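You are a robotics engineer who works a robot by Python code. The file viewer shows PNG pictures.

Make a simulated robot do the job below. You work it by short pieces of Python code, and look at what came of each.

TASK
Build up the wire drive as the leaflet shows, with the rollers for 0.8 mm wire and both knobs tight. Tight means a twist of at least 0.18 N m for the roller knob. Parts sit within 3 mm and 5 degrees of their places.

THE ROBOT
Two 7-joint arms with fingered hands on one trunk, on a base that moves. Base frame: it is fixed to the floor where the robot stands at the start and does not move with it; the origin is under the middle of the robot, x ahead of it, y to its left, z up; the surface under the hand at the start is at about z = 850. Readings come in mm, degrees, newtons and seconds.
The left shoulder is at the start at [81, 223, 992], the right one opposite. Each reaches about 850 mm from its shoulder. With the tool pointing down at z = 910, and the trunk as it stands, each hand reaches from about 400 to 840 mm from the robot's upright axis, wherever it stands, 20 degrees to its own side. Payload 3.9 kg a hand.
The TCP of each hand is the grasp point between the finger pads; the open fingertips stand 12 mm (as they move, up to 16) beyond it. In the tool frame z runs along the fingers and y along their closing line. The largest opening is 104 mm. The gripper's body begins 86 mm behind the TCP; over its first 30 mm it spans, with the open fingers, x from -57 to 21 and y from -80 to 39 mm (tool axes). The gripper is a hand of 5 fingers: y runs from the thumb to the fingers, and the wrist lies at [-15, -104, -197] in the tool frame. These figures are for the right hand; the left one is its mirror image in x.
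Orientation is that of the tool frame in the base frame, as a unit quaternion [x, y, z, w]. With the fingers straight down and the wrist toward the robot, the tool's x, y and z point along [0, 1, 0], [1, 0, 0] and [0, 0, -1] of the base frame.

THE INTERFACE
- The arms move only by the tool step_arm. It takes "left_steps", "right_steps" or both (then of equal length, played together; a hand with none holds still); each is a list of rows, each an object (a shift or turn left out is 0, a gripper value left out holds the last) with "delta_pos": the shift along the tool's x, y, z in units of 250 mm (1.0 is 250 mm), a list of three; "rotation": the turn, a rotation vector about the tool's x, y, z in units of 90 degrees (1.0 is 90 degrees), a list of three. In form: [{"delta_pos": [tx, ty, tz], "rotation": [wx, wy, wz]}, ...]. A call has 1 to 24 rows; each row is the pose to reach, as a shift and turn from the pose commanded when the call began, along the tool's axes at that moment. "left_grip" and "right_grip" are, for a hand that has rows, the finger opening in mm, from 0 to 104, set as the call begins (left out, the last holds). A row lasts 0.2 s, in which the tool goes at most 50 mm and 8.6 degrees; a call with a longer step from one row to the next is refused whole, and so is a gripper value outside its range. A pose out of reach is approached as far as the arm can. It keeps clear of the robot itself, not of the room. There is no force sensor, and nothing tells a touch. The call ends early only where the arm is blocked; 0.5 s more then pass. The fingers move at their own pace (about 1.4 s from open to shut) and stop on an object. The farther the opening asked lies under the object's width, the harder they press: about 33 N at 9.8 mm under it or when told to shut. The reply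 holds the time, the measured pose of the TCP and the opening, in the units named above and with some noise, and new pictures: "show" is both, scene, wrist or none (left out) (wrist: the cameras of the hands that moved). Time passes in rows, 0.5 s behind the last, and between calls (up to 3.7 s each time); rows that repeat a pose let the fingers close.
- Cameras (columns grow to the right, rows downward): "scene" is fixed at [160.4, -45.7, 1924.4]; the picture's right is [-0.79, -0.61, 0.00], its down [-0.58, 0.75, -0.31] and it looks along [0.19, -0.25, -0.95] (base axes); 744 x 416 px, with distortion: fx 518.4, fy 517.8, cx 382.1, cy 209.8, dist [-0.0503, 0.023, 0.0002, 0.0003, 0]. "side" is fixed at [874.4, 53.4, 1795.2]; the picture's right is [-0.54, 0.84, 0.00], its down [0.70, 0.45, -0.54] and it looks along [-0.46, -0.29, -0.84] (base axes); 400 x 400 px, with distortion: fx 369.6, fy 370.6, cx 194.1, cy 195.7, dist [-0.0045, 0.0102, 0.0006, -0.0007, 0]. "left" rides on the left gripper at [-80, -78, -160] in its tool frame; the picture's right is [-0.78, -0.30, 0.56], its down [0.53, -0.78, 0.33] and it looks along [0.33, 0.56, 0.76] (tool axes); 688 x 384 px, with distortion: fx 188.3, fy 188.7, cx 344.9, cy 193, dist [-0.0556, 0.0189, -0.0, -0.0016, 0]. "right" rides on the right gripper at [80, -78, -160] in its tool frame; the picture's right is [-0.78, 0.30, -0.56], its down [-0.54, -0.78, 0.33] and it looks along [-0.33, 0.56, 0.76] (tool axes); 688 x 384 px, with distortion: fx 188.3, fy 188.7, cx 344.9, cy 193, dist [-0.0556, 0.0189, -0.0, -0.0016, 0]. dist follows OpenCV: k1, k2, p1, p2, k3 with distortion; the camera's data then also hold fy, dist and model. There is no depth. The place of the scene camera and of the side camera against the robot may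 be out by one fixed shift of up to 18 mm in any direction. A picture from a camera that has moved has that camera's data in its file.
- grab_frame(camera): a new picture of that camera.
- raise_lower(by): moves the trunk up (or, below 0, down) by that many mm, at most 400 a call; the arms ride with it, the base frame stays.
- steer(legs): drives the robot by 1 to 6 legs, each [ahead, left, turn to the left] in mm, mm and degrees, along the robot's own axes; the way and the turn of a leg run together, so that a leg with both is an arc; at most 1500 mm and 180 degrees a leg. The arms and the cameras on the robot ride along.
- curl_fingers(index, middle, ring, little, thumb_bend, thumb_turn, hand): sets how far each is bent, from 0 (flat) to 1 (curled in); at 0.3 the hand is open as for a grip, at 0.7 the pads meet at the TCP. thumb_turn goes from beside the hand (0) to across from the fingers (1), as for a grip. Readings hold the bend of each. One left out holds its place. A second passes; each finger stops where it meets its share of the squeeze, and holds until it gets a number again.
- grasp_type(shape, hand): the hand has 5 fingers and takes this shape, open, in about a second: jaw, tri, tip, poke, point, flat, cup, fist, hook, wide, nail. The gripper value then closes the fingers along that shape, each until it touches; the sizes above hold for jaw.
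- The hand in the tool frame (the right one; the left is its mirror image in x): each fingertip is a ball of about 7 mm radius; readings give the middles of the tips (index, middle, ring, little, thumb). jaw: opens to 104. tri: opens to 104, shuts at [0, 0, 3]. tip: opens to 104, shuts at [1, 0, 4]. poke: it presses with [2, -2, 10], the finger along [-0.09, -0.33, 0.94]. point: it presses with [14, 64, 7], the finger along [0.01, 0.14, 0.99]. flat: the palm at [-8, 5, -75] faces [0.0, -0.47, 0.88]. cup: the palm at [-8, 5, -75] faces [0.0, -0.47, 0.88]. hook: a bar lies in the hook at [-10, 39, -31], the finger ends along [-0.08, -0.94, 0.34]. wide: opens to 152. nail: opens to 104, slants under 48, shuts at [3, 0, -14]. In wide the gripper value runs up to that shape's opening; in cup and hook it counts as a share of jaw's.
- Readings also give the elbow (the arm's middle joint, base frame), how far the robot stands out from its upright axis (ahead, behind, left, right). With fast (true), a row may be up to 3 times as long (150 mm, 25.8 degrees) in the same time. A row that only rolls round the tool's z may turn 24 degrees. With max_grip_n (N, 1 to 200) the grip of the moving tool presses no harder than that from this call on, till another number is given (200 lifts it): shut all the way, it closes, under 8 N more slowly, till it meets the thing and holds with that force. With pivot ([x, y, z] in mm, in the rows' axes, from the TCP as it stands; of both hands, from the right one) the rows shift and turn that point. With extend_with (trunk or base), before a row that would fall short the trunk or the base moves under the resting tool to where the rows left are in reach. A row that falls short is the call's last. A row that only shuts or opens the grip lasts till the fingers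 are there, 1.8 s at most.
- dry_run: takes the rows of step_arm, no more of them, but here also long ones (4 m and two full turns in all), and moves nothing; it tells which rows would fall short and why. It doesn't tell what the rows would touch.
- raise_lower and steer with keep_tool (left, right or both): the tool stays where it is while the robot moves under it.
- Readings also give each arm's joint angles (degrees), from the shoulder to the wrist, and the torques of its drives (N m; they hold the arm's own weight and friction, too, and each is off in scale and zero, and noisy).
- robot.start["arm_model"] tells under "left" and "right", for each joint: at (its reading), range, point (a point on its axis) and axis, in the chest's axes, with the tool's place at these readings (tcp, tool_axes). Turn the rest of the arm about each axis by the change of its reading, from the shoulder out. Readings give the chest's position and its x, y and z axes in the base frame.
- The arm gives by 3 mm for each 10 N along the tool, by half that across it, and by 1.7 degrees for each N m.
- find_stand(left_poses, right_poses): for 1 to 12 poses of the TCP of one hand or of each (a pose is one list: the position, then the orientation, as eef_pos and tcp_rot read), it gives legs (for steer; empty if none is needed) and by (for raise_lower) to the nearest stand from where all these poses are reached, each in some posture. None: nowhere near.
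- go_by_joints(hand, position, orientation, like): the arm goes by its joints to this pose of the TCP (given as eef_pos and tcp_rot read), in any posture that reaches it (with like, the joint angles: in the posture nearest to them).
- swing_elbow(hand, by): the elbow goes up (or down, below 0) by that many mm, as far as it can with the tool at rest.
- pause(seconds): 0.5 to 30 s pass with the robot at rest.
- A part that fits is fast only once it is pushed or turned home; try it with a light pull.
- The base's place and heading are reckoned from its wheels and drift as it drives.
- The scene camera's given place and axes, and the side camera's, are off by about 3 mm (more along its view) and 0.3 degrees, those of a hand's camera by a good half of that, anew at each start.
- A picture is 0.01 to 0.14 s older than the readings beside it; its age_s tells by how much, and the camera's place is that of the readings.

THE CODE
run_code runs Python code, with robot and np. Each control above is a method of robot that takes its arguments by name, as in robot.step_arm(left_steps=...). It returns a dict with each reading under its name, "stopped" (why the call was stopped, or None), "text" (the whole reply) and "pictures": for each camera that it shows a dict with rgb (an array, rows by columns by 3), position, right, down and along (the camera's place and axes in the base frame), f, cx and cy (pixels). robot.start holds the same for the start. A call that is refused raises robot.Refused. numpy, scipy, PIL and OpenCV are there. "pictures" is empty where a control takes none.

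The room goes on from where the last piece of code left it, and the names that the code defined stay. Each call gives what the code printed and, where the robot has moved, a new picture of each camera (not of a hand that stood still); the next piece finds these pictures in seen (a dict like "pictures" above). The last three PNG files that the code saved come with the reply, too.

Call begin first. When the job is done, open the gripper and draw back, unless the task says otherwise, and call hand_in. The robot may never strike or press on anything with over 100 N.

Request:
begin()

```text
The code runs in /workdir/runs/start0.
t: 0.0
left_eef_pos: [361.7, -73.9, 1144.5]
left_tcp_rot: [0.706, 0.708, -0.001, -0.001]
left_width: 103.6
left_shape: jaw
left_bend: [0.3, 0.3, 0.3, 0.3, 0.3, 0.97]
left_fingertips: [[-6.8, 57.6, 2.9], [11.2, 58.6, 4.2], [28.3, 60.3, 0.5], [42.3, 56.3, -19.5], [-0.2, -59.3, 1.7]]
left_joint angles: [147.4, 2.0, -65.0, 88.1, -84.2, 115.2, -91.1]
left_joint torques: [7.61, 3.73, 5.56, -3.2, -0.95, -0.04, -0.02]
left_elbow: [313.9, 215.6, 1221.0]
right_eef_pos: [334.1, -492.2, 1186.3]
right_tcp_rot: [0.707, 0.707, 0.0, -0.001]
right_width: 103.6
right_shape: jaw
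right_bend: [0.3, 0.3, 0.3, 0.3, 0.3, 0.97]
right_fingertips: [[6.0, 57.6, 3.2], [-10.6, 59.1, 4.4], [-27.7, 58.4, 0.0], [-42.8, 56.7, -19.4], [-0.5, -58.8, 2.2]]
right_joint angles: [31.7, 115.1, 34.9, 80.7, 111.9, -105.8, 5.5]
right_joint torques: [2.9, 12.93, 4.8, -2.04, -0.11, 0.74, 0.01]
right_elbow: [51.9, -515.1, 1138.8]
trunk travel left (down, up): [-125.0, 266.0]
robot x, y, heading: [0.4, -1.9, -0.1]
stands out: [439.0, 440.0, 285.0, 587.0]
chest position: [42.2, -2.9, 1002.2]
chest axes: [[0.9683, 0.0006, -0.2496], [0.0, 1.0, 0.0024], [0.2496, -0.0023, 0.9683]]
at 0 s; pictures: scene, right, left, side
```

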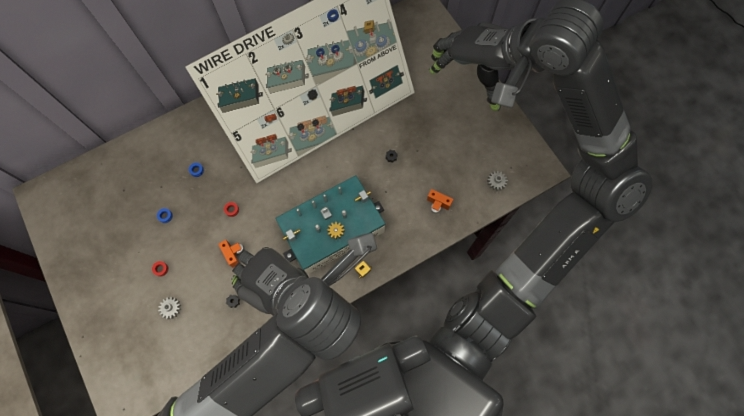

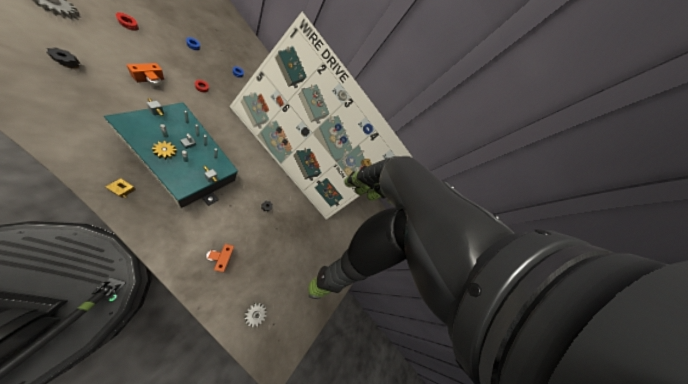

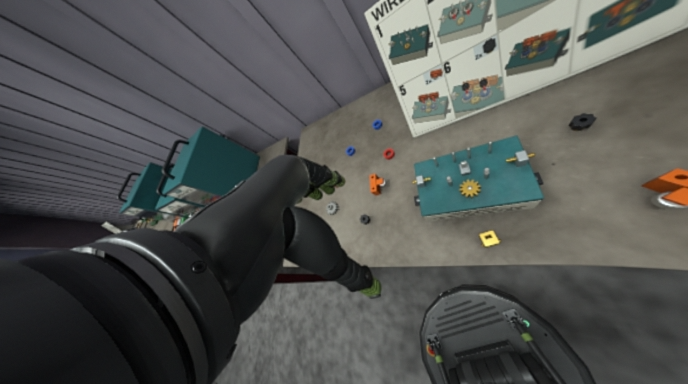

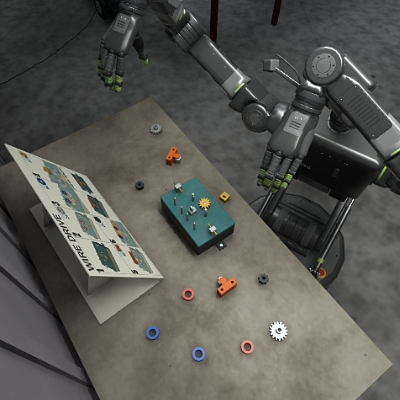

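```python
import numpy as np, cv2, os
from PIL import Image
print(robot.start.keys())
print(robot.start['arm_model'])
P=robot.start['pictures']
for k,v in P.items():
    print(k,{a:b for a,b in v.items() if a!='rgb'}, v['rgb'].shape)
def up(img,box,s,name):
    x0,y0,x1,y1=box
    im=Image.fromarray(img[y0:y1,x0:x1]).resize((int((x1-x0)*s),int((y1-y0)*s)),Image.LANCZOS)
    im.save(name)
up(P['scene']['rgb'],(180,0,430,190),5,'a.png')
up(P['scene']['rgb'],(130,130,530,340),4,'b.png')
up(P['left']['rgb'],(340,0,688,260),4,'c.png')
```

```text
dict_keys(['stopped', 'text', 't', 'left_eef_pos', 'left_tcp_rot', 'left_width', 'left_shape', 'left_bend', 'left_fingertips', 'left_joint angles', 'left_joint torques', 'left_elbow', 'right_eef_pos', 'right_tcp_rot', 'right_width', 'right_shape', 'right_bend', 'right_fingertips', 'right_joint angles', 'right_joint torques', 'right_elbow', 'trunk travel left (down, up)', 'robot x, y, heading', 'stands out', 'chest position', 'chest axes', 'pictures', 'arm_model'])
{'left': {'at': [147.39, 2.01, -65.04, 88.09, -84.23, 115.18, -91.1], 'range': [[-66.0, 170.0], [-23.0, 147.0], [-147.0, 147.0], [2.0, 144.0], [-164.0, 164.0], [-115.0, 115.0], [-172.0, 172.0]], 'point': [[39.1, 155.9, 0.1], [39.1, 225.5, -0.1], [92.0, 229.1, 82.7], [208.5, 219.4, 281.0], [188.4, 133.3, 325.1], [122.4, -52.5, 383.5], [165.4, -52.7, 349.2]], 'axis': [[-0.0006, -1.0, 0.0023], [-0.8428, 0.0018, 0.5382], [-0.5379, -0.0367, -0.8422], [0.7718, -0.4233, -0.4745], [0.321, 0.9035, -0.2839], [0.6236, 0.0239, 0.7814], [-0.7816, 0.0028, 0.6237]], 'slides': [False, False, False, False, False, False, False], 'tcp': [272.7, -68.3, 218.5], 'tool_axes': [[-0.0008, 1.0, -0.0054], [0.9685, 0.0021, 0.2489], [0.2489, -0.005, -0.9685]]}, 'right': {'at': [31.66, 115.12, 34.95, 80.72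, 111.94, -105.85, 5.53], 'range': [[-66.0, 170.0], [-23.0, 147.0], [-147.0, 147.0], [2.0, 144.0], [-164.0, 164.0], [-115.0, 115.0], [-172.0, 172.0]], 'point': [[38.9, -151.1, 0.8], [38.8, -220.6, 1.0], [16.9, -309.5, 36.7], [-25.9, -512.0, 137.4], [5.4, -521.4, 230.7], [84.2, -501.7, 419.6], [127.2, -501.8, 385.3]], 'axis': [[-0.0006, -1.0, 0.0023], [-0.8507, -0.0007, -0.5256], [-0.2237, -0.9044, 0.3633], [-0.8772, 0.3493, 0.3294], [0.3832, 0.096, 0.9187], [0.0594, -0.9951, 0.0792], [0.7821, -0.0029, -0.6232]], 'slides': [False, False, False, False, False, False, False], 'tcp': [234.5, -487.4, 254.6], 'tool_axes': [[0.0007, 1.0, -0.0038], [0.9684, 0.0002, 0.2495], [0.2495, -0.0039, -0.9684]]}}
scene {'position': array([ 160.4,  -45.7, 1924.4]), 'right': array([-0.7912, -0.6116,  0.    ]), 'down': array([-0.5806,  0.751 , -0.3145]), 'along': array([ 0.1923, -0.2488, -0.9493]), 'f': 518.4, 'cx': 382.1, 'cy': 209.8, 'fy': 517.8, 'dist': array([-0.0503,  0.023 ,  0.0002,  0.0003,  0.    ]), 'model': 'radial', 'age_s': 0.023} (416, 744, 3)
right {'position': array([ 256.8, -413.7, 1346.6]), 'right': array([ 0.2941, -0.7773,  0.5561]), 'down': array([-0.7787, -0.5323, -0.3322]), 'along': array([ 0.5542, -0.3354, -0.7618]), 'f': 188.3, 'cx': 344.9, 'cy': 193.0, 'fy': 188.7, 'dist': array([-0.0556,  0.0189, -0.    , -0.0016,  0.    ]), 'model': 'radial', 'age_s': 0.023} (384, 688, 3)
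left {'position': array([ 284.8, -152.7, 1304.6]), 'right': array([-0.2944, -0.7765, -0.5571]), 'down': array([-0.779 ,  0.5327, -0.3308]), 'along': array([ 0.5537,  0.3366, -0.7617]), 'f': 188.3, 'cx': 344.9, 'cy': 193.0, 'fy': 188.7, 'dist': array([-0.0556,  0.0189, -0.    , -0.0016,  0.    ]), 'model': 'radial', 'age_s': 0.036} (384, 688, 3)
side {'position': array([ 874.4,   53.4, 1795.2]), 'right': array([-0.5417,  0.8406,  0.    ]), 'down': array([ 0.705 ,  0.4544, -0.5445]), 'along': array([-0.4577, -0.295 , -0.8387]), 'f': 369.6, 'cx': 194.1, 'cy': 195.7, 'fy': 370.6, 'dist': array([-0.0045,  0.0102,  0.0006, -0.0007,  0.    ]), 'model': 'radial', 'age_s': 0.05} (400, 400, 3)
at 0 s; pictures: a.png, b.png, c.png
```

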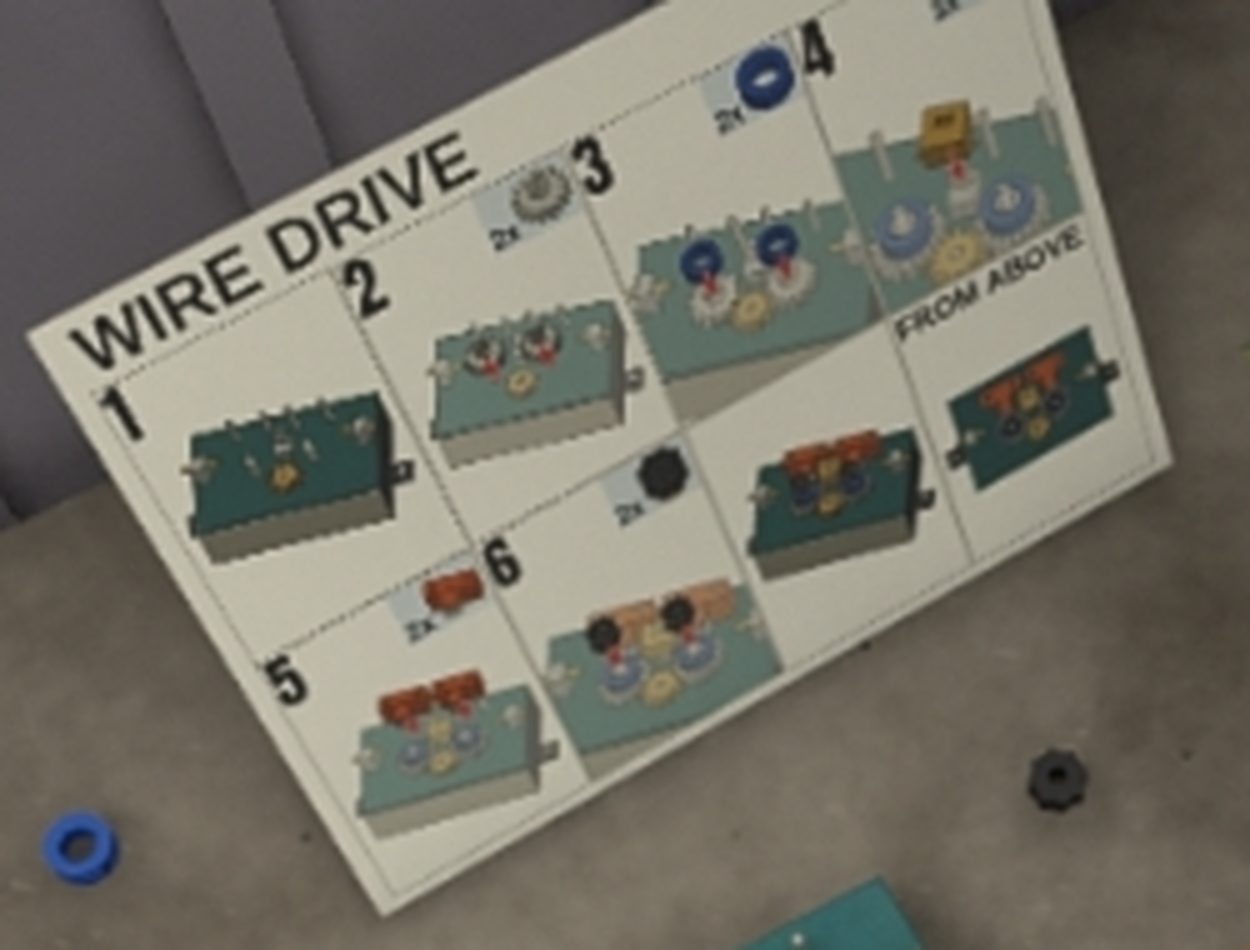

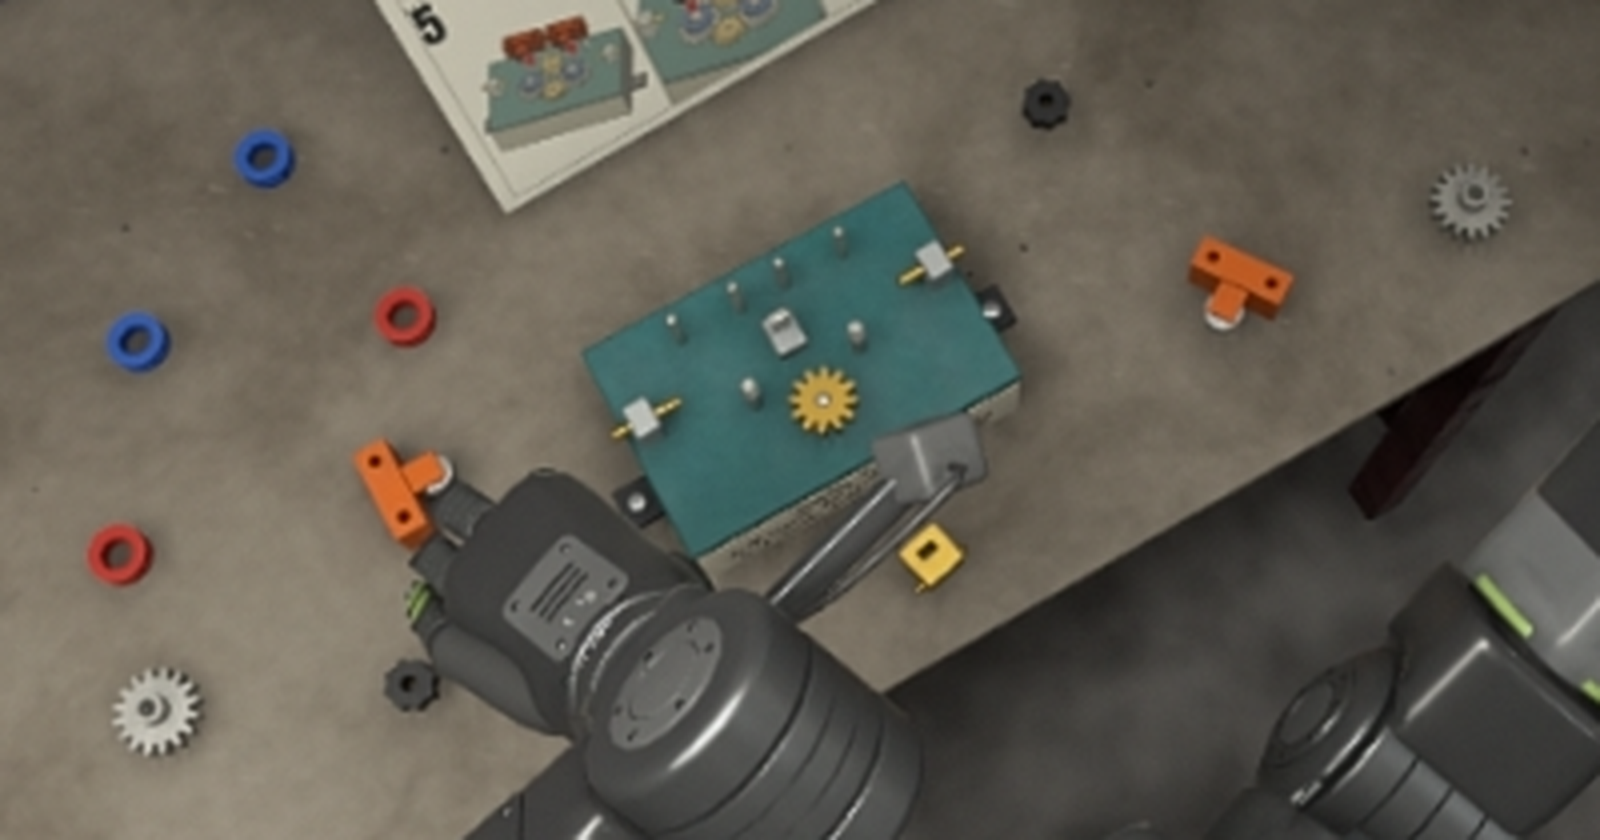

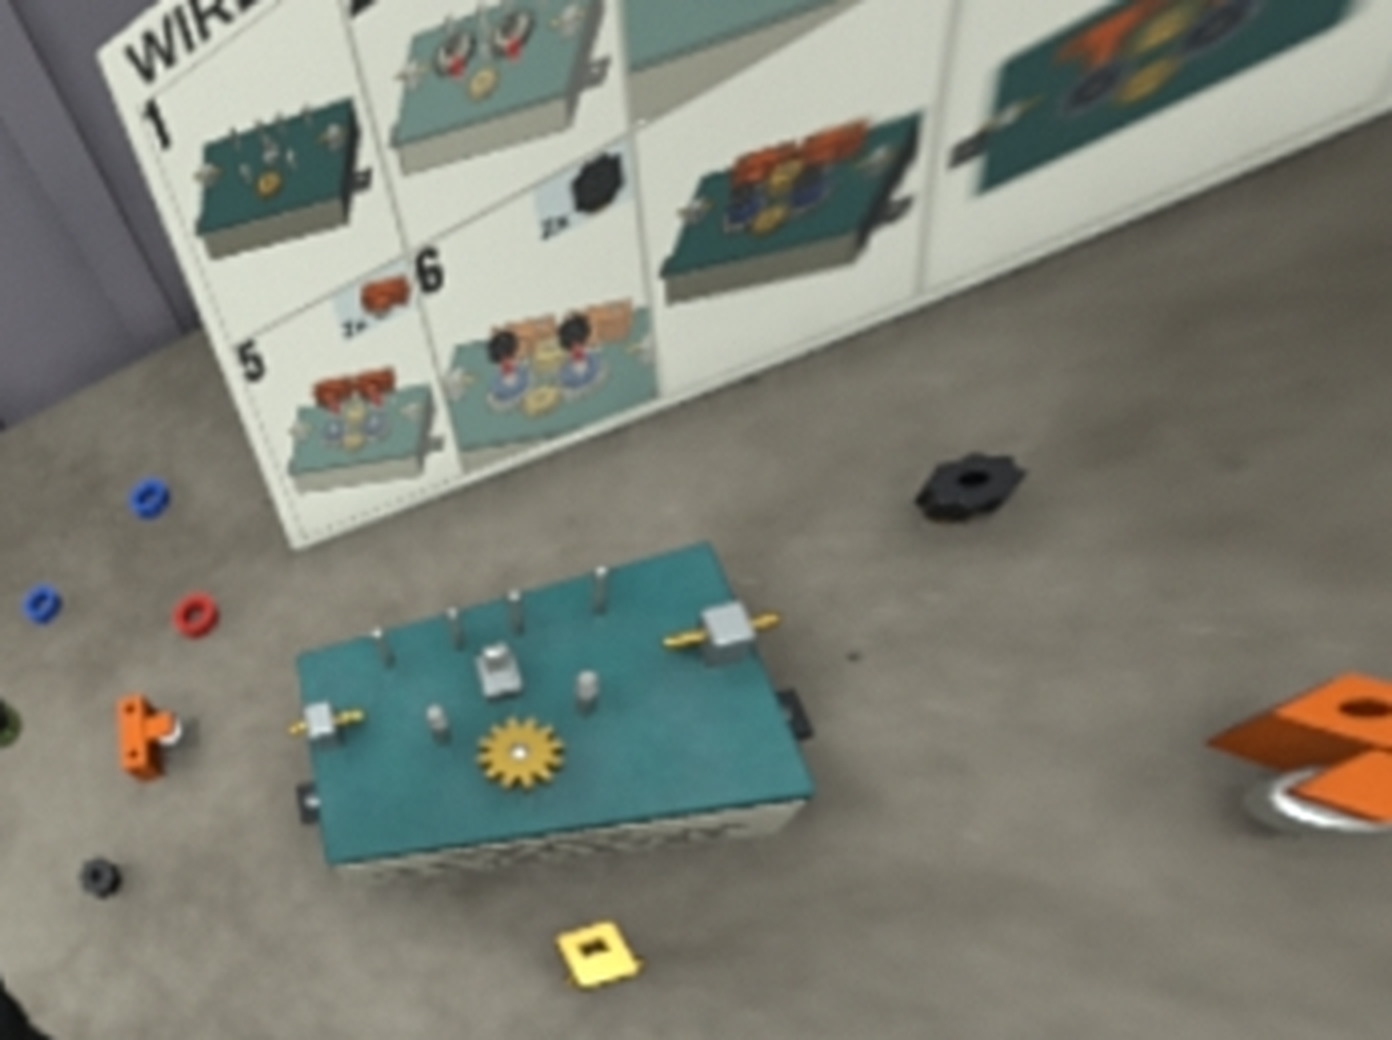

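```python
from scipy.spatial.transform import Rotation as Rot
np.set_printoptions(precision=1,suppress=True,linewidth=160)
def camK(c):
    return np.array([[c['f'],0,c['cx']],[0,c.get('fy',c['f']),c['cy']],[0,0,1.]]),np.array(c.get('dist',np.zeros(5)),float)
def camR(c):
    M=np.array([c['right'],c['down'],c['along']],float).T
    u,s,vt=np.linalg.svd(M); return u@vt
def ray(c,uv):
    K,D=camK(c)
    p=cv2.undistortPointsIter(np.array(uv,float).reshape(-1,1,2),K,D,None,None,(cv2.TERM_CRITERIA_COUNT|cv2.TERM_CRITERIA_EPS,100,1e-9)).reshape(-1,2)
    d=np.c_[p,np.ones(len(p))]@camR(c).T
    d/=np.linalg.norm(d,axis=1)[:,None]
    return d if np.ndim(uv)>1 else d[0]
def onz(c,uv,z):
    d=ray(c,uv); o=np.array(c['position'],float)
    t=(z-o[2])/d[...,2]
    return o+d*(t[...,None] if np.ndim(t) else t)
def proj(c,X):
    X=np.array(X,float); K,D=camK(c)
    q=(X.reshape(-1,3)-c['position'])@camR(c)
    x=q[:,0]/q[:,2];y=q[:,1]/q[:,2];r2=x*x+y*y
    k=1+D[0]*r2+D[1]*r2**2+D[4]*r2**3
    xd=x*k+2*D[2]*x*y+D[3]*(r2+2*x*x); yd=y*k+D[2]*(r2+2*y*y)+2*D[3]*x*y
    uv=np.c_[K[0,0]*xd+K[0,2],K[1,1]*yd+K[1,2]]
    return uv.reshape(X.shape[:-1]+(2,))
def tri(obs):
    A=np.zeros((3,3));b=np.zeros(3)
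    for c,uv in obs:
        d=ray(c,uv);M=np.eye(3)-np.outer(d,d);A+=M;b+=M@c['position']
    X=np.linalg.solve(A,b)
    return X,[np.linalg.norm(proj(c,X)-uv).round(2) for c,uv in obs]
S=P['scene']
def sb(x,y): return (130+(x+.5)/4-.5,130+(y+.5)/4-.5)
def sl(x,y): return (340+(x+.5)/4-.5,0+(y+.5)/4-.5)
pts={'blue1':(265,158),'blue2':(138,342),'red1':(405,316),'red2':(120,553),'gearL':(157,712),'gearR':(1470,202),'knobL':(411,685),'knobR':(1046,103),'armL':(390,490),'armR':(1242,270),'guide':(930,553)}
for k,v in pts.items(): print(k,onz(S,sb(*v),860))
pairs={'c1':((583,352),(297,656)),'c2':((905,181),(709,542)),'c3':((1020,377),(812,795)),'c4':((697,557),(330,864)),'pin':((823,400),(519,752)),'shL':((749,385),(435,713)),'shR':((855,327),(587,679)),'p1':((672,318),(377,633)),'p4':((838,232),(601,571)),'guide':((930,553),(597,953)),'knobR':((1046,101),(972,478)),'leafBL':((507,212),(296,549))}
for k,(a,b) in pairs.items(): print(k,tri([(S,sb(*a)),(P['left'],sl(*b))]))
print(robot.start['text'])
print([m for m in dir(robot) if not m.startswith('_')])
```

```text
blue1 [ 764.2 -145.9  860. ]
blue2 [743.6 -25.2 860. ]
red1 [ 637.8 -125.7  860. ]
red2 [667.7  63.7 860. ]
gearL [593.  110.9 860. ]
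gearR [ 217.2 -534.9  860. ]
knobL [498.8  19.6 860. ]
knobR [ 438.8 -438.9  860. ]
armL [577.7 -49.4 860. ]
armR [ 293.7 -425.2  860. ]
guide [ 330.9 -198.1  860. ]
c1 (array([ 531.6, -166.2,  904.8]), [np.float64(0.82), np.float64(0.75)])
c2 (array([ 451.7, -334.9,  926.6]), [np.float64(0.39), np.float64(0.58)])
c3 (array([ 337.6, -282.3,  946.1]), [np.float64(0.41), np.float64(0.6)])
c4 (array([ 419.8, -120.4,  887.8]), [np.float64(0.53), np.float64(0.5)])
pin (array([ 410. , -218.6,  929.7]), [np.float64(1.13), np.float64(1.41)])
shL (array([ 441.8, -200. ,  940.3]), [np.float64(1.0), np.float64(1.13)])
shR (array([ 411.4, -249.8,  965.3]), [np.float64(0.89), np.float64(1.3)])
p1 (array([ 493.8, -202.4,  943. ]), [np.float64(0.77), np.float64(0.82)])
p4 (array([ 450.3, -283.7,  962. ]), [np.float64(0.78), np.float64(1.12)])
guide (array([ 332.7, -203.2,  841. ]), [np.float64(1.27), np.float64(1.63)])
knobR (array([ 431.9, -429. ,  889.4]), [np.float64(0.06), np.float64(0.11)])
leafBL (array([ 638.1, -208.4,  852.6]), [np.float64(1.03), np.float64(0.88)])
t: 0.0
left_eef_pos: [361.7, -73.9, 1144.5]
left_tcp_rot: [0.706, 0.708, -0.001, -0.001]
left_width: 103.6
left_shape: jaw
left_bend: [0.3, 0.3, 0.3, 0.3, 0.3, 0.97]
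left_fingertips: [[-6.8, 57.6, 2.9], [11.2, 58.6, 4.2], [28.3, 60.3, 0.5], [42.3, 56.3, -19.5], [-0.2, -59.3, 1.7]]
left_joint angles: [147.4, 2.0, -65.0, 88.1, -84.2, 115.2, -91.1]
left_joint torques: [7.61, 3.73, 5.56, -3.2, -0.95, -0.04, -0.02]
left_elbow: [313.9, 215.6, 1221.0]
right_eef_pos: [334.1, -492.2, 1186.3]
right_tcp_rot: [0.707, 0.707, 0.0, -0.001]
right_width: 103.6
right_shape: jaw
right_bend: [0.3, 0.3, 0.3, 0.3, 0.3, 0.97]
right_fingertips: [[6.0, 57.6, 3.2], [-10.6, 59.1, 4.4], [-27.7, 58.4, 0.0], [-42.8, 56.7, -19.4], [-0.5, -58.8, 2.2]]
right_joint angles: [31.7, 115.1, 34.9, 80.7, 111.9, -105.8, 5.5]
right_joint torques: [2.9, 12.93, 4.8, -2.04, -0.11, 0.74, 0.01]
right_elbow: [51.9, -515.1, 1138.8]
trunk travel left (down, up): [-125.0, 266.0]
robot x, y, heading: [0.4, -1.9, -0.1]
stands out: [439.0, 440.0, 285.0, 587.0]
chest position: [42.2, -2.9, 1002.2]
chest axes: [[0.9683, 0.0006, -0.2496], [0.0, 1.0, 0.0024], [0.2496, -0.0023, 0.9683]]
['Refused', 'start']
at 0 s; pictures: none, as the robot has not moved
```

```python
from scipy.optimize import least_squares
AM=robot.start['arm_model']
st=dict(robot.start)
cmd={}
def upd(r):
    global st
    for k,v in r.items():
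        if k not in('pictures',): st[k]=v
    return r
def meas(h):
    return np.array(st[h+'_eef_pos'],float),Rot.from_quat(st[h+'_tcp_rot'])
def sync(h=None):
    for hh in ([h] if h else ['left','right']): cmd[hh]=meas(hh)
sync()
def fk(h,q,chest=None):
    m=AM[h];R=np.eye(3);t=np.zeros(3);pts=[]
    for i in range(7):
        a=np.array(m['axis'][i]);a=a/np.linalg.norm(a);p=np.array(m['point'][i])
        pts.append(R@p+t)
        Ri=Rot.from_rotvec(a*np.radians(q[i]-m['at'][i])).as_matrix()
        t=t+R@(p-Ri@p);R=R@Ri
    p=R@np.array(m['tcp'])+t;Rt=R@np.array(m['tool_axes']).T
    if chest is None: chest=(np.array(st['chest position']),np.array(st['chest axes']).T)
    c,C=chest
    return c+C@p,Rot.from_matrix(C@Rt),np.array(pts)@C.T+c
for h in('left','right'):
    p,R,pts=fk(h,st[h+'_joint angles']);print(h,p,R.as_quat()*100,'\n',pts)
def Rdown(yaw=0,tilt=0,roll=0):
    # yaw about base z; tilt: fingers swing forward (deg); roll: about the forward axis
    R0=Rot.from_matrix(np.array([[0,1,0],[1,0,0],[0,0,-1.]]).T)
    return Rot.from_euler('z',yaw,degrees=True)*Rot.from_euler('x',roll,degrees=True)*Rot.from_euler('y',-tilt,degrees=True)*R0
up(P['side']['rgb'],(120,110,310,380),5,'a.png')
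up(P['right']['rgb'],(20,0,320,340),4,'b.png')
print(onz(S,(350,303),850),onz(S,(570,175),850),onz(S,(15,188),850))
```

```text
left [ 360.5  -71.6 1145.6] [70.7 70.8 -0.1  0.1] 
 [[  80.1  153.   992.9]
 [  80.   222.6  992.9]
 [ 151.9  226.  1059.9]
 [ 314.2  215.9 1222.8]
 [ 305.6  129.7 1270.4]
 [ 256.2  -56.2 1343. ]
 [ 289.2  -56.3 1299. ]]
right [ 332.9 -491.1 1189. ] [70.7 70.7 -0.   0.1] 
 [[  80.1 -154.   992.9]
 [  80.  -223.5  993. ]
 [  67.7 -312.5 1032.7]
 [  51.4 -515.3 1140.4]
 [ 104.9 -525.  1222.9]
 [ 228.4 -505.8 1386.2]
 [ 261.5 -505.8 1342.2]]
[ 306.4 -126.3  850. ] [  94.5 -650.9  850. ] [1066.8  139.3  850. ]
at 0 s; pictures: a.png, b.png
```

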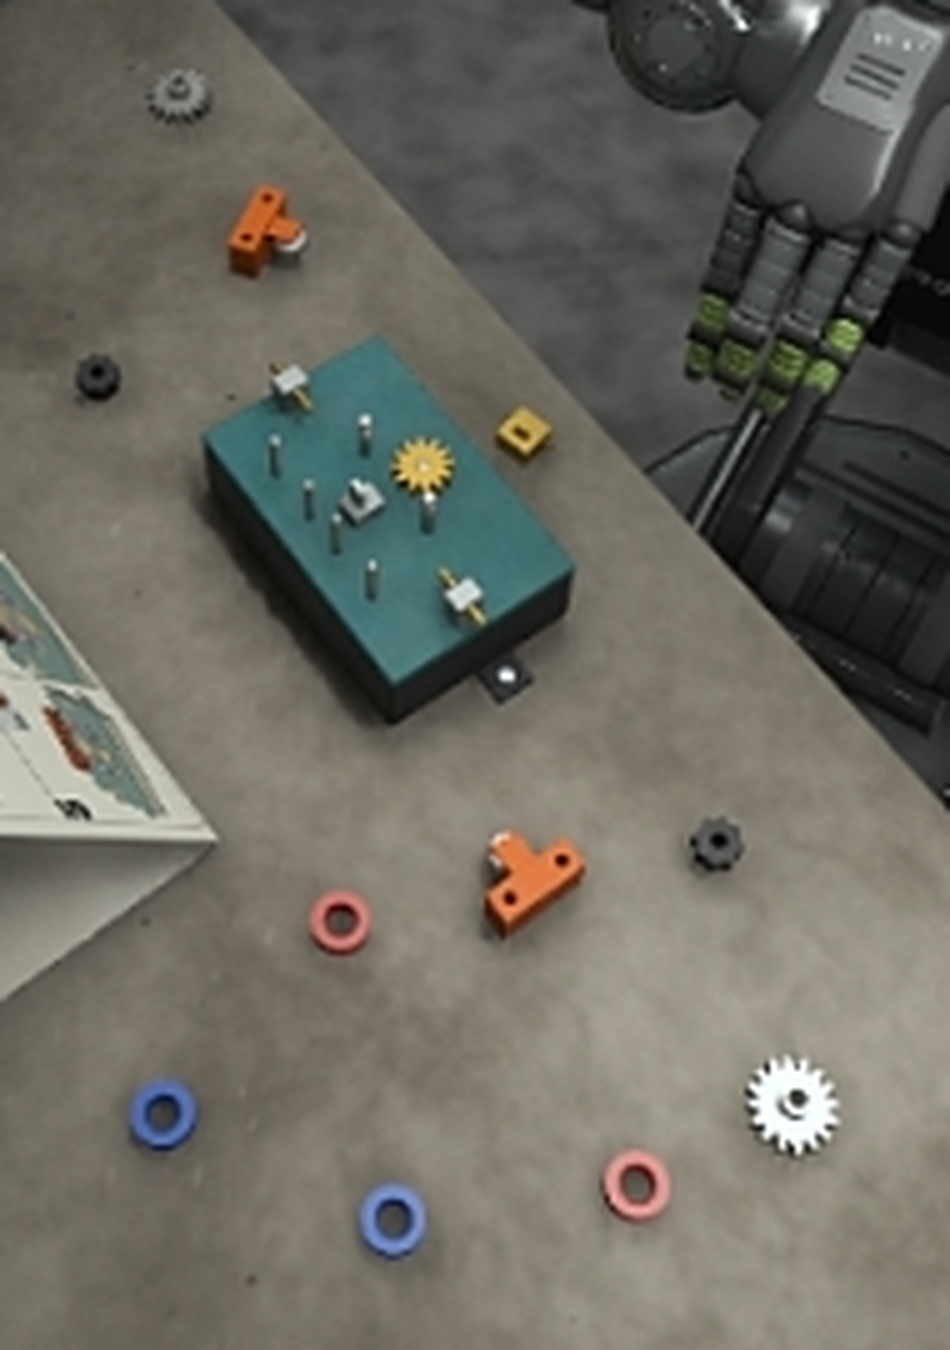

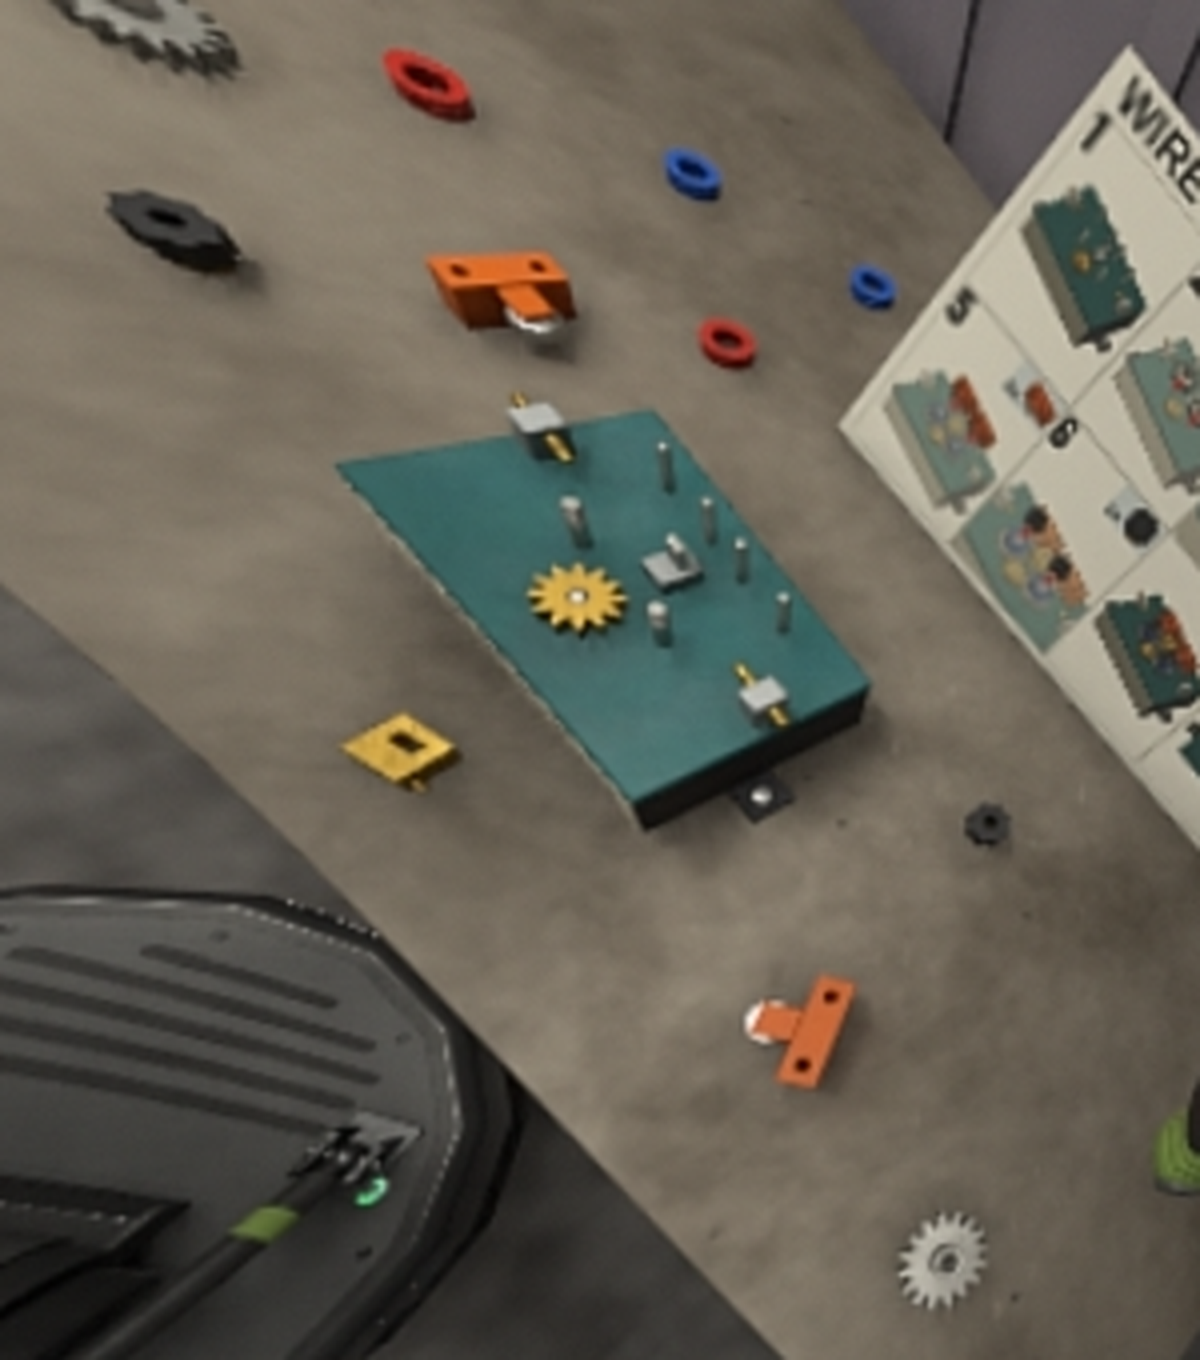

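```python
def sr(x,y): return (20+(x+.5)/4-.5,0+(y+.5)/4-.5)
def ss(x,y): return (120+(x+.5)/5-.5,110+(y+.5)/5-.5)
O={'c1':((583,352),(297,656),(654,409),(393,682)),'c2':((905,181),(709,542),(871,683),(204,436)),'c3':((1020,377),(812,795),(634,801),(376,336)),'c4':((697,557),(330,864),(334,465),(576,565)),
'pin':((823,400),(519,752),(577,597),(423,467)),'shL':((749,385),(435,713),(569,502),(430,497)),'shR':((855,327),(587,679),(657,608),(365,420)),'p1':((672,318),(377,633),(662,446),(372,564)),'p4':((838,232),(601,571),(784,597),(274,440)),
'guide':((930,553),(597,953),(402,748),(524,429)),'knobR':((1046,101),(972,478),(990,822),(97,373)),'leafBL':((507,212),(296,549),(838,428),(216,840)),'blue1':((265,158),(149,496),(873,285),(162,1113)),'blue2':((138,342),(42,602),(692,171),(393,1219)),'red1':((405,316),(196,613),(728,340),(340,921))}
for k,(a,b,c,d) in O.items():
    print(k,tri([(P['left'],sl(*b)),(P['right'],sr(*c))]),tri([(S,sb(*a)),(P['side'],ss(*d))]))
```

```text
c1 (array([ 527. , -167.4,  914.4]), [np.float64(0.21), np.float64(0.22)]) (array([ 523.5, -161.2,  924.9]), [np.float64(0.5), np.float64(0.4)])
c2 (array([ 454.4, -339.7,  917.3]), [np.float64(0.37), np.float64(0.3)]) (array([ 452.8, -333.2,  923. ]), [np.float64(1.05), np.float64(0.78)])
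c3 (array([ 343.4, -294.3,  913.7]), [np.float64(0.12), np.float64(0.1)]) (array([ 341.2, -287.9,  921.2]), [np.float64(0.06), np.float64(0.04)])
c4 (array([ 412.2, -123.1,  917. ]), [np.float64(0.43), np.float64(0.56)]) (array([ 410.4, -116.4,  920.8]), [np.float64(0.58), np.float64(0.42)])
pin (array([ 410.3, -221.3,  927.1]), [np.float64(0.21), np.float64(0.21)]) (array([ 409.1, -214.6,  933.2]), [np.float64(0.54), np.float64(0.39)])
shL (array([ 437.9, -200.6,  951. ]), [np.float64(0.12), np.float64(0.13)]) (array([ 436.2, -194.1,  957.9]), [np.float64(0.6), np.float64(0.44)])
shR (array([ 415.8, -255.6,  950.3]), [np.float64(0.09), np.float64(0.09)]) (array([ 414.1, -249. ,  958. ]), [np.float64(0.45), np.float64(0.33)])
p1 (array([ 489.9, -202.9,  950. ]), [np.float64(0.07), np.float64(0.07)]) (array([ 487.6, -197.2,  960.2]), [np.float64(0.47), np.float64(0.36)])
p4 (array([ 454.3, -289.2,  950.8]), [np.float64(0.2), np.float64(0.18)]) (array([ 452. , -282.6,  959.1]), [np.float64(0.33), np.float64(0.24)])
guide (array([ 328.3, -201.9,  874.2]), [np.float64(0.04), np.float64(0.04)]) (array([ 327.1, -194. ,  882.4]), [np.float64(0.42), np.float64(0.29)])
knobR (array([ 434. , -435.2,  879.4]), [np.float64(0.95), np.float64(0.63)]) (array([ 432.6, -429.3,  884.8]), [np.float64(0.62), np.float64(0.46)])
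leafBL (array([ 629.2, -209.2,  863.2]), [np.float64(0.28), np.float64(0.28)]) (array([ 628.3, -202.5,  873.5]), [np.float64(0.21), np.float64(0.18)])
blue1 (array([ 759.4, -149.3,  864.4]), [np.float64(0.02), np.float64(0.02)]) (array([ 754., -144.,  878.]), [np.float64(0.11), np.float64(0.1)])
blue2 (array([737.1, -31.7, 866.2]), [np.float64(0.16), np.float64(0.2)]) (array([733.9, -25.6, 877.7]), [np.float64(0.04), np.float64(0.04)])
red1 (array([ 632.1, -130.8,  867.6]), [np.float64(0.17), np.float64(0.18)]) (array([ 630.1, -124. ,  877.1]), [np.float64(0.2), np.float64(0.17)])
at 0 s; pictures: none, as the robot has not moved
```

```python
r=upd(robot.raise_lower(by=150));print(r['text']);sync()
for h in('left','right'):
    p,R,pts=fk(h,st[h+'_joint angles']);print(h,p,R.as_quat()*100)
```

```text
t: 2.4
left_eef_pos: [361.7, -74.7, 1292.9]
left_tcp_rot: [0.706, 0.708, 0.0, 0.0]
left_width: 103.6
left_shape: jaw
left_bend: [0.3, 0.3, 0.3, 0.3, 0.3, 0.97]
left_fingertips: [[-6.8, 57.6, 2.9], [11.2, 58.6, 4.2], [28.3, 60.3, 0.5], [42.3, 56.3, -19.5], [-0.2, -59.3, 1.7]]
left_joint angles: [133.7, 3.6, -71.6, 84.6, -87.8, 108.8, -97.8]
left_joint torques: [8.71, 4.35, 6.26, -2.74, -1.03, -0.13, -0.09]
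left_elbow: [269.5, 223.8, 1378.8]
right_eef_pos: [334.2, -493.2, 1334.9]
right_tcp_rot: [0.707, 0.708, -0.001, 0.0]
right_width: 103.6
right_shape: jaw
right_bend: [0.3, 0.3, 0.3, 0.3, 0.3, 0.97]
right_fingertips: [[6.0, 57.6, 3.2], [-10.6, 59.1, 4.4], [-27.7, 58.4, 0.0], [-42.8, 56.7, -19.4], [-0.5, -58.8, 2.2]]
right_joint angles: [13.8, 119.0, 29.4, 78.6, 115.1, -95.0, 3.3]
right_joint torques: [4.71, 13.45, 5.7, -2.77, 0.04, 0.61, 0.0]
right_elbow: [11.4, -503.6, 1326.6]
trunk travel left (down, up): [-275.0, 116.0]
robot x, y, heading: [0.4, -1.9, -0.1]
stands out: [438.0, 382.0, 287.0, 579.0]
chest position: [-15.7, -3.1, 1159.2]
chest axes: [[0.9987, 0.0002, -0.0511], [0.0, 1.0, 0.0026], [0.0511, -0.0026, 0.9987]]
left [ 360.2  -72.  1294.4] [70.7 70.8 -0.1  0.1]
right [ 332.3 -491.5 1337.5] [70.7 70.7 -0.1  0.2]
at 2 s; pictures: scene, right, left, side
```

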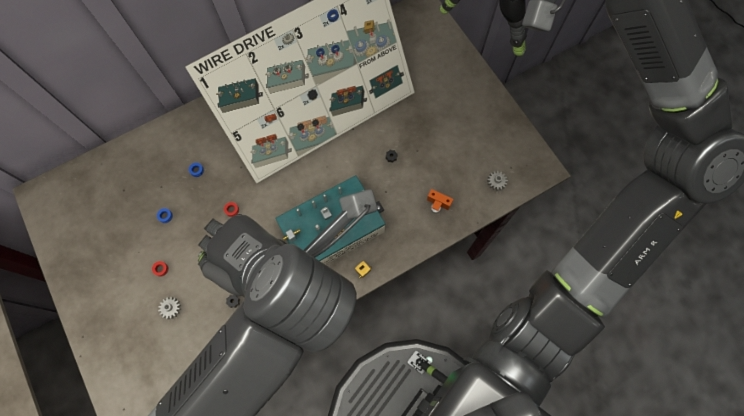

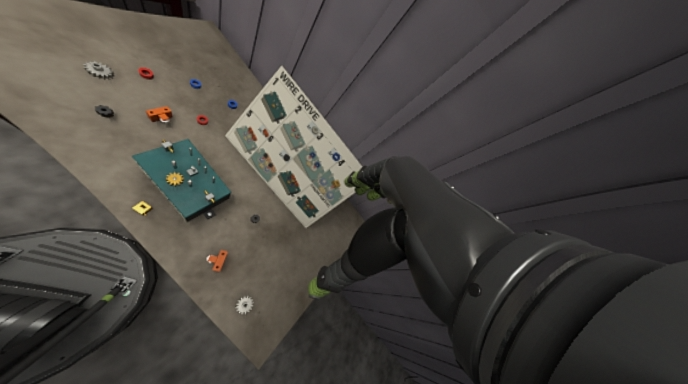

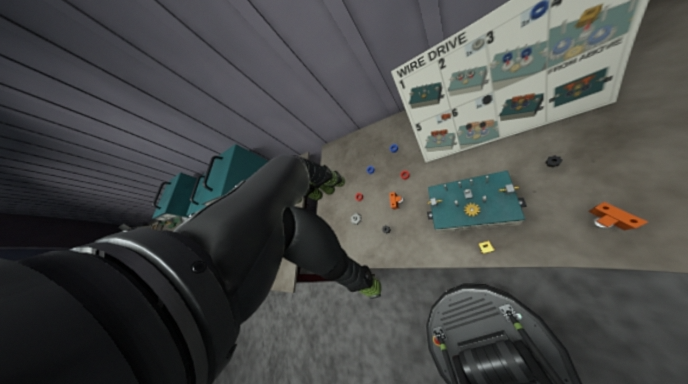

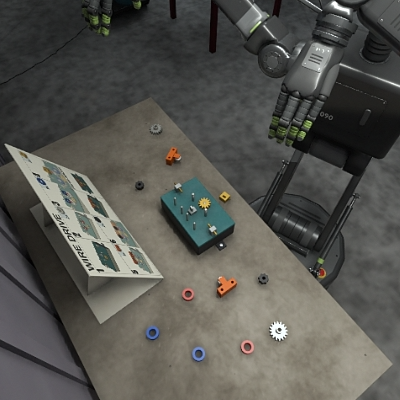

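```python
def ik(h,p,R,q0=None,chest=None,w=0.02,tries=1):
    rng=np.array(AM[h]['range']);mid=rng.mean(1);half=(rng[:,1]-rng[:,0])/2
    if q0 is None:q0=np.array(st[h+'_joint angles'])
    def f(q):
        pp,RR,_=fk(h,q,chest)
        return np.r_[(pp-p),np.degrees((RR*R.inv()).as_rotvec())*3,3*((q-mid)/half)**3]
    best=None
    for i in range(tries):
        qs=np.clip(q0 if i==0 else mid+half*np.random.uniform(-.8,.8,7),rng[:,0]+.1,rng[:,1]-.1)
        s=least_squares(f,qs,bounds=(rng[:,0],rng[:,1]),max_nfev=60)
        if best is None or s.cost<best.cost:best=s
    q=best.x
    return q,np.linalg.norm(best.fun[:6]),np.min(np.minimum(q-rng[:,0],rng[:,1]-q))
Rz=lambda a:Rot.from_euler('z',a,degrees=True)
def toH(p): return Rz(22.3).apply(p)
for k,v in dict(shL=(438,-200.6,951),shR=(415.8,-255.6,950),guide=(328,-202,865),knobR=(434,-435,870),gearR=(215,-538,865),armR=(292,-428,870),blue1=(759,-149,860),blue2=(737,-32,860),red1=(632,-131,860),red2=(663,58,860),gearL=(589,105,865),knobL=(495,14,870),armL=(573,-55,870)).items(): print(k,toH(v))
import time;t0=time.time()
for h in('right','left'):
  for p in [(490,-50,950),(490,0,950),(560,0,950)]:
    q0=None
    for yaw in ([-60,-30,0,30,60,90,120] if h=='right' else [60,30,0,-30,-60,-90,-120]):
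        q,e,m=ik(h,np.array(p),Rdown(yaw),q0);q0=q
        print(h,p,yaw,q.round(0),round(e,1),round(m),fk(h,q)[2][3].round(0))
print(time.time()-t0)
```

```text
shL [481.4 -19.4 951. ]
shR [481.7 -78.7 950. ]
guide [380.1 -62.4 865. ]
knobR [ 566.6 -237.8  870. ]
gearR [ 403.1 -416.2  865. ]
armR [ 432.6 -285.2  870. ]
blue1 [758.8 150.2 860. ]
blue2 [694.  250.1 860. ]
red1 [634.4 118.6 860. ]
red2 [591.4 305.2 860. ]
gearL [505.1 320.6 865. ]
knobL [452.7 200.8 870. ]
armL [551.  166.5 870. ]
right (490, -50, 950) -60 [-66. 147.  67. 114.  75. -77. 138.] 92.6 0 [ 292. -387. 1253.]
right (490, -50, 950) -30 [-66. 147.  65. 116.  64. -69. 117.] 63.6 0 [ 292. -387. 1252.]
right (490, -50, 950) 0 [-66. 147.  63. 115.  59. -58.  94.] 32.6 0 [ 292. -387. 1252.]
right (490, -50, 950) 30 [-66. 147.  62. 110.  67. -43.  61.] 7.6 0 [ 292. -388. 1251.]
right (490, -50, 950) 60 [-66. 147.  59. 101. 104. -32.   1.] 2.0 0 [ 292. -388. 1250.]
right (490, -50, 950) 90 [-66. 147.  57.  94. 140. -38. -57.] 20.5 0 [ 292. -388. 1250.]
right (490, -50, 950) 120 [-66. 147.  58.  91. 149. -51. -89.] 50.2 0 [ 292. -388. 1250.]
right (490, 0, 950) -60 [-66. 147.  68. 115.  75. -71. 140.] 122.5 0 [ 292. -387. 1253.]
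right (490, 0, 950) -30 [-66. 147.  66. 117.  64. -63. 119.] 94.4 0 [ 292. -387. 1253.]
right (490, 0, 950) 0 [-66. 147.  64. 116.  57. -52.  97.] 64.6 0 [ 292. -387. 1252.]
right (490, 0, 950) 30 [-66. 147.  62. 112.  62. -37.  67.] 40.6 0 [ 292. -388. 1251.]
right (490, 0, 950) 60 [-66. 147.  60. 106.  93. -25.  13.] 33.3 0 [ 292. -388. 1251.]
right (490, 0, 950) 90 [-66. 147.  59. 100. 135. -29. -50.] 47.7 0 [ 292. -388. 1250.]
right (490, 0, 950) 120 [-66. 147.  59.  96. 147. -42. -85.] 74.8 0 [ 292. -388. 1250.]
right (560, 0, 950) -60 [-66. 147.  66. 107.  72. -64. 134.] 139.0 0 [ 292. -387. 1252.]
right (560, 0, 950) -30 [-66. 147.  63. 108.  62. -55. 114.] 110.6 0 [ 292. -387. 1252.]
right (560, 0, 950) 0 [-66. 147.  61. 107.  58. -43.  91.] 82.9 0 [ 292. -388. 1251.]
right (560, 0, 950) 30 [-66. 147.  59. 103.  66. -29.  59.] 63.9 0 [ 292. -388. 1250.]
right (560, 0, 950) 60 [-66. 147.  58.  98. 104. -20.  -1.] 62.5 0 [ 292. -388. 1250.]
right (560, 0, 950) 90 [-66. 147.  57.  93. 142. -27. -60.] 79.4 0 [ 292. -388. 1250.]
right (560, 0, 950) 120 [-66. 147.  58.  91. 150. -39. -92.] 106.4 0 [ 292. -388. 1250.]
left (490, -50, 950) 60 [ 109.  -11. -113.   71.  -91.   98.  -43.] 0.1 12 [ 332.  142. 1236.]
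left (490, -50, 950) 30 [ 109.   -2. -111.   88. -105.   87.  -60.] 0.0 21 [ 339.  194. 1243.]
left (490, -50, 950) 0 [ 105.    9. -106.   98. -118.   75.  -84.] 0.0 32 [ 343.  255. 1223.]
left (490, -50, 950) -30 [ 100.   18. -100.  100. -117.   60. -118.] 0.0 41 [ 339.  307. 1194.]
left (490, -50, 950) -60 [  96.   22.  -96.   93.  -96.   49. -165.] 0.1 7 [ 334.  327. 1172.]
left (490, -50, 950) -90 [ 118.   16. -126.  101.  -90.   18. -172.] 59.1 0 [ 318.  296. 1282.]
left (490, -50, 950) -120 [ 118.   -2. -147.   65. -164.  -60. -110.] 21.9 0 [ 327.  202. 1281.]
left (490, 0, 950) 60 [ 111.   -3. -116.   81.  -91.   95.  -41.] 0.1 20 [ 335.  187. 1254.]
left (490, 0, 950) 30 [ 111.    6. -112.   96. -107.   86.  -59.] 0.0 29 [ 337.  240. 1251.]
left (490, 0, 950) 0 [ 105.   18. -106.  105. -120.   75.  -86.] 0.0 39 [ 335.  305. 1220.]
left (490, 0, 950) -30 [  99.   27.  -99.  105. -117.   59. -122.] 0.0 39 [ 323.  354. 1187.]
left (490, 0, 950) -60 [  94.   30.  -94.   98.  -95.   50. -170.] 0.1 2 [ 317.  369. 1163.]
left (490, 0, 950) -90 [ 126.   17. -140.  107.  -90.    6. -172.] 63.0 0 [ 297.  305. 1319.]
left (490, 0, 950) -120 [ 118.    6. -147.   70. -164.  -60. -115.] 34.8 0 [ 326.  248. 1282.]
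left (560, 0, 950) 60 [ 105.   -6. -113.   62.  -98.   96.  -55.] 0.1 17 [ 342.  170. 1217.]
left (560, 0, 950) 30 [ 105.    5. -110.   79. -110.   84.  -73.] 0.0 28 [ 345.  230. 1222.]
left (560, 0, 950) 0 [ 102.   15. -104.   89. -118.   70.  -98.] 0.0 38 [ 341.  290. 1202.]
left (560, 0, 950) -30 [  98.   22. -100.   88. -110.   54. -135.] 0.0 37 [ 333.  329. 1185.]
left (560, 0, 950) -60 [ 101.   24. -104.   85.  -90.   42. -172.] 19.1 0 [ 329.  338. 1194.]
left (560, 0, 950) -90 [ 116.    7. -147.   65. -164.  -47.  -94.] 24.4 0 [ 330.  252. 1271.]
left (560, 0, 950) -120 [ 106.    1. -147.   39. -164.  -78. -112.] 40.2 0 [ 347.  215. 1214.]
2.811208486557007
at 2 s; pictures: none, as the robot has not moved
```

```python
r=upd(robot.steer(legs=[[0,0,-22.3],[0,-45,0]]));print(r['text']);sync()
```

```text
t: 5.2
left_eef_pos: [291.4, -243.6, 1294.8]
left_tcp_rot: [0.827, 0.562, 0.0, 0.0]
left_width: 103.6
left_shape: jaw
left_bend: [0.3, 0.3, 0.3, 0.3, 0.3, 0.97]
left_fingertips: [[-6.8, 57.6, 2.9], [11.2, 58.6, 4.2], [28.3, 60.3, 0.5], [42.3, 56.3, -19.5], [-0.2, -59.3, 1.7]]
left_joint angles: [133.7, 3.7, -71.6, 84.7, -87.8, 108.8, -97.8]
left_joint torques: [8.43, 3.67, 6.45, -2.95, -0.85, -0.05, 0.0]
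left_elbow: [314.4, 68.5, 1377.5]
right_eef_pos: [110.2, -624.3, 1335.4]
right_tcp_rot: [0.828, 0.561, 0.001, 0.001]
right_width: 103.6
right_shape: jaw
right_bend: [0.3, 0.3, 0.3, 0.3, 0.3, 0.97]
right_fingertips: [[6.0, 57.6, 3.2], [-10.6, 59.1, 4.4], [-27.7, 58.4, 0.0], [-42.8, 56.7, -19.4], [-0.5, -58.8, 2.2]]
right_joint angles: [13.8, 119.2, 29.5, 78.6, 115.4, -95.1, 3.5]
right_joint torques: [4.27, 13.7, 5.85, -2.35, -0.01, 0.86, 0.03]
right_elbow: [-194.1, -514.7, 1325.1]
trunk travel left (down, up): [-274.0, 117.0]
robot x, y, heading: [-17.3, -42.7, -21.6]
stands out: [438.0, 382.0, 286.0, 580.0]
chest position: [-33.2, -39.5, 1159.3]
chest axes: [[0.9275, -0.3703, -0.0507], [0.371, 0.9286, 0.0037], [0.0457, -0.0222, 0.9987]]
at 5 s; pictures: scene, right, left, side
```

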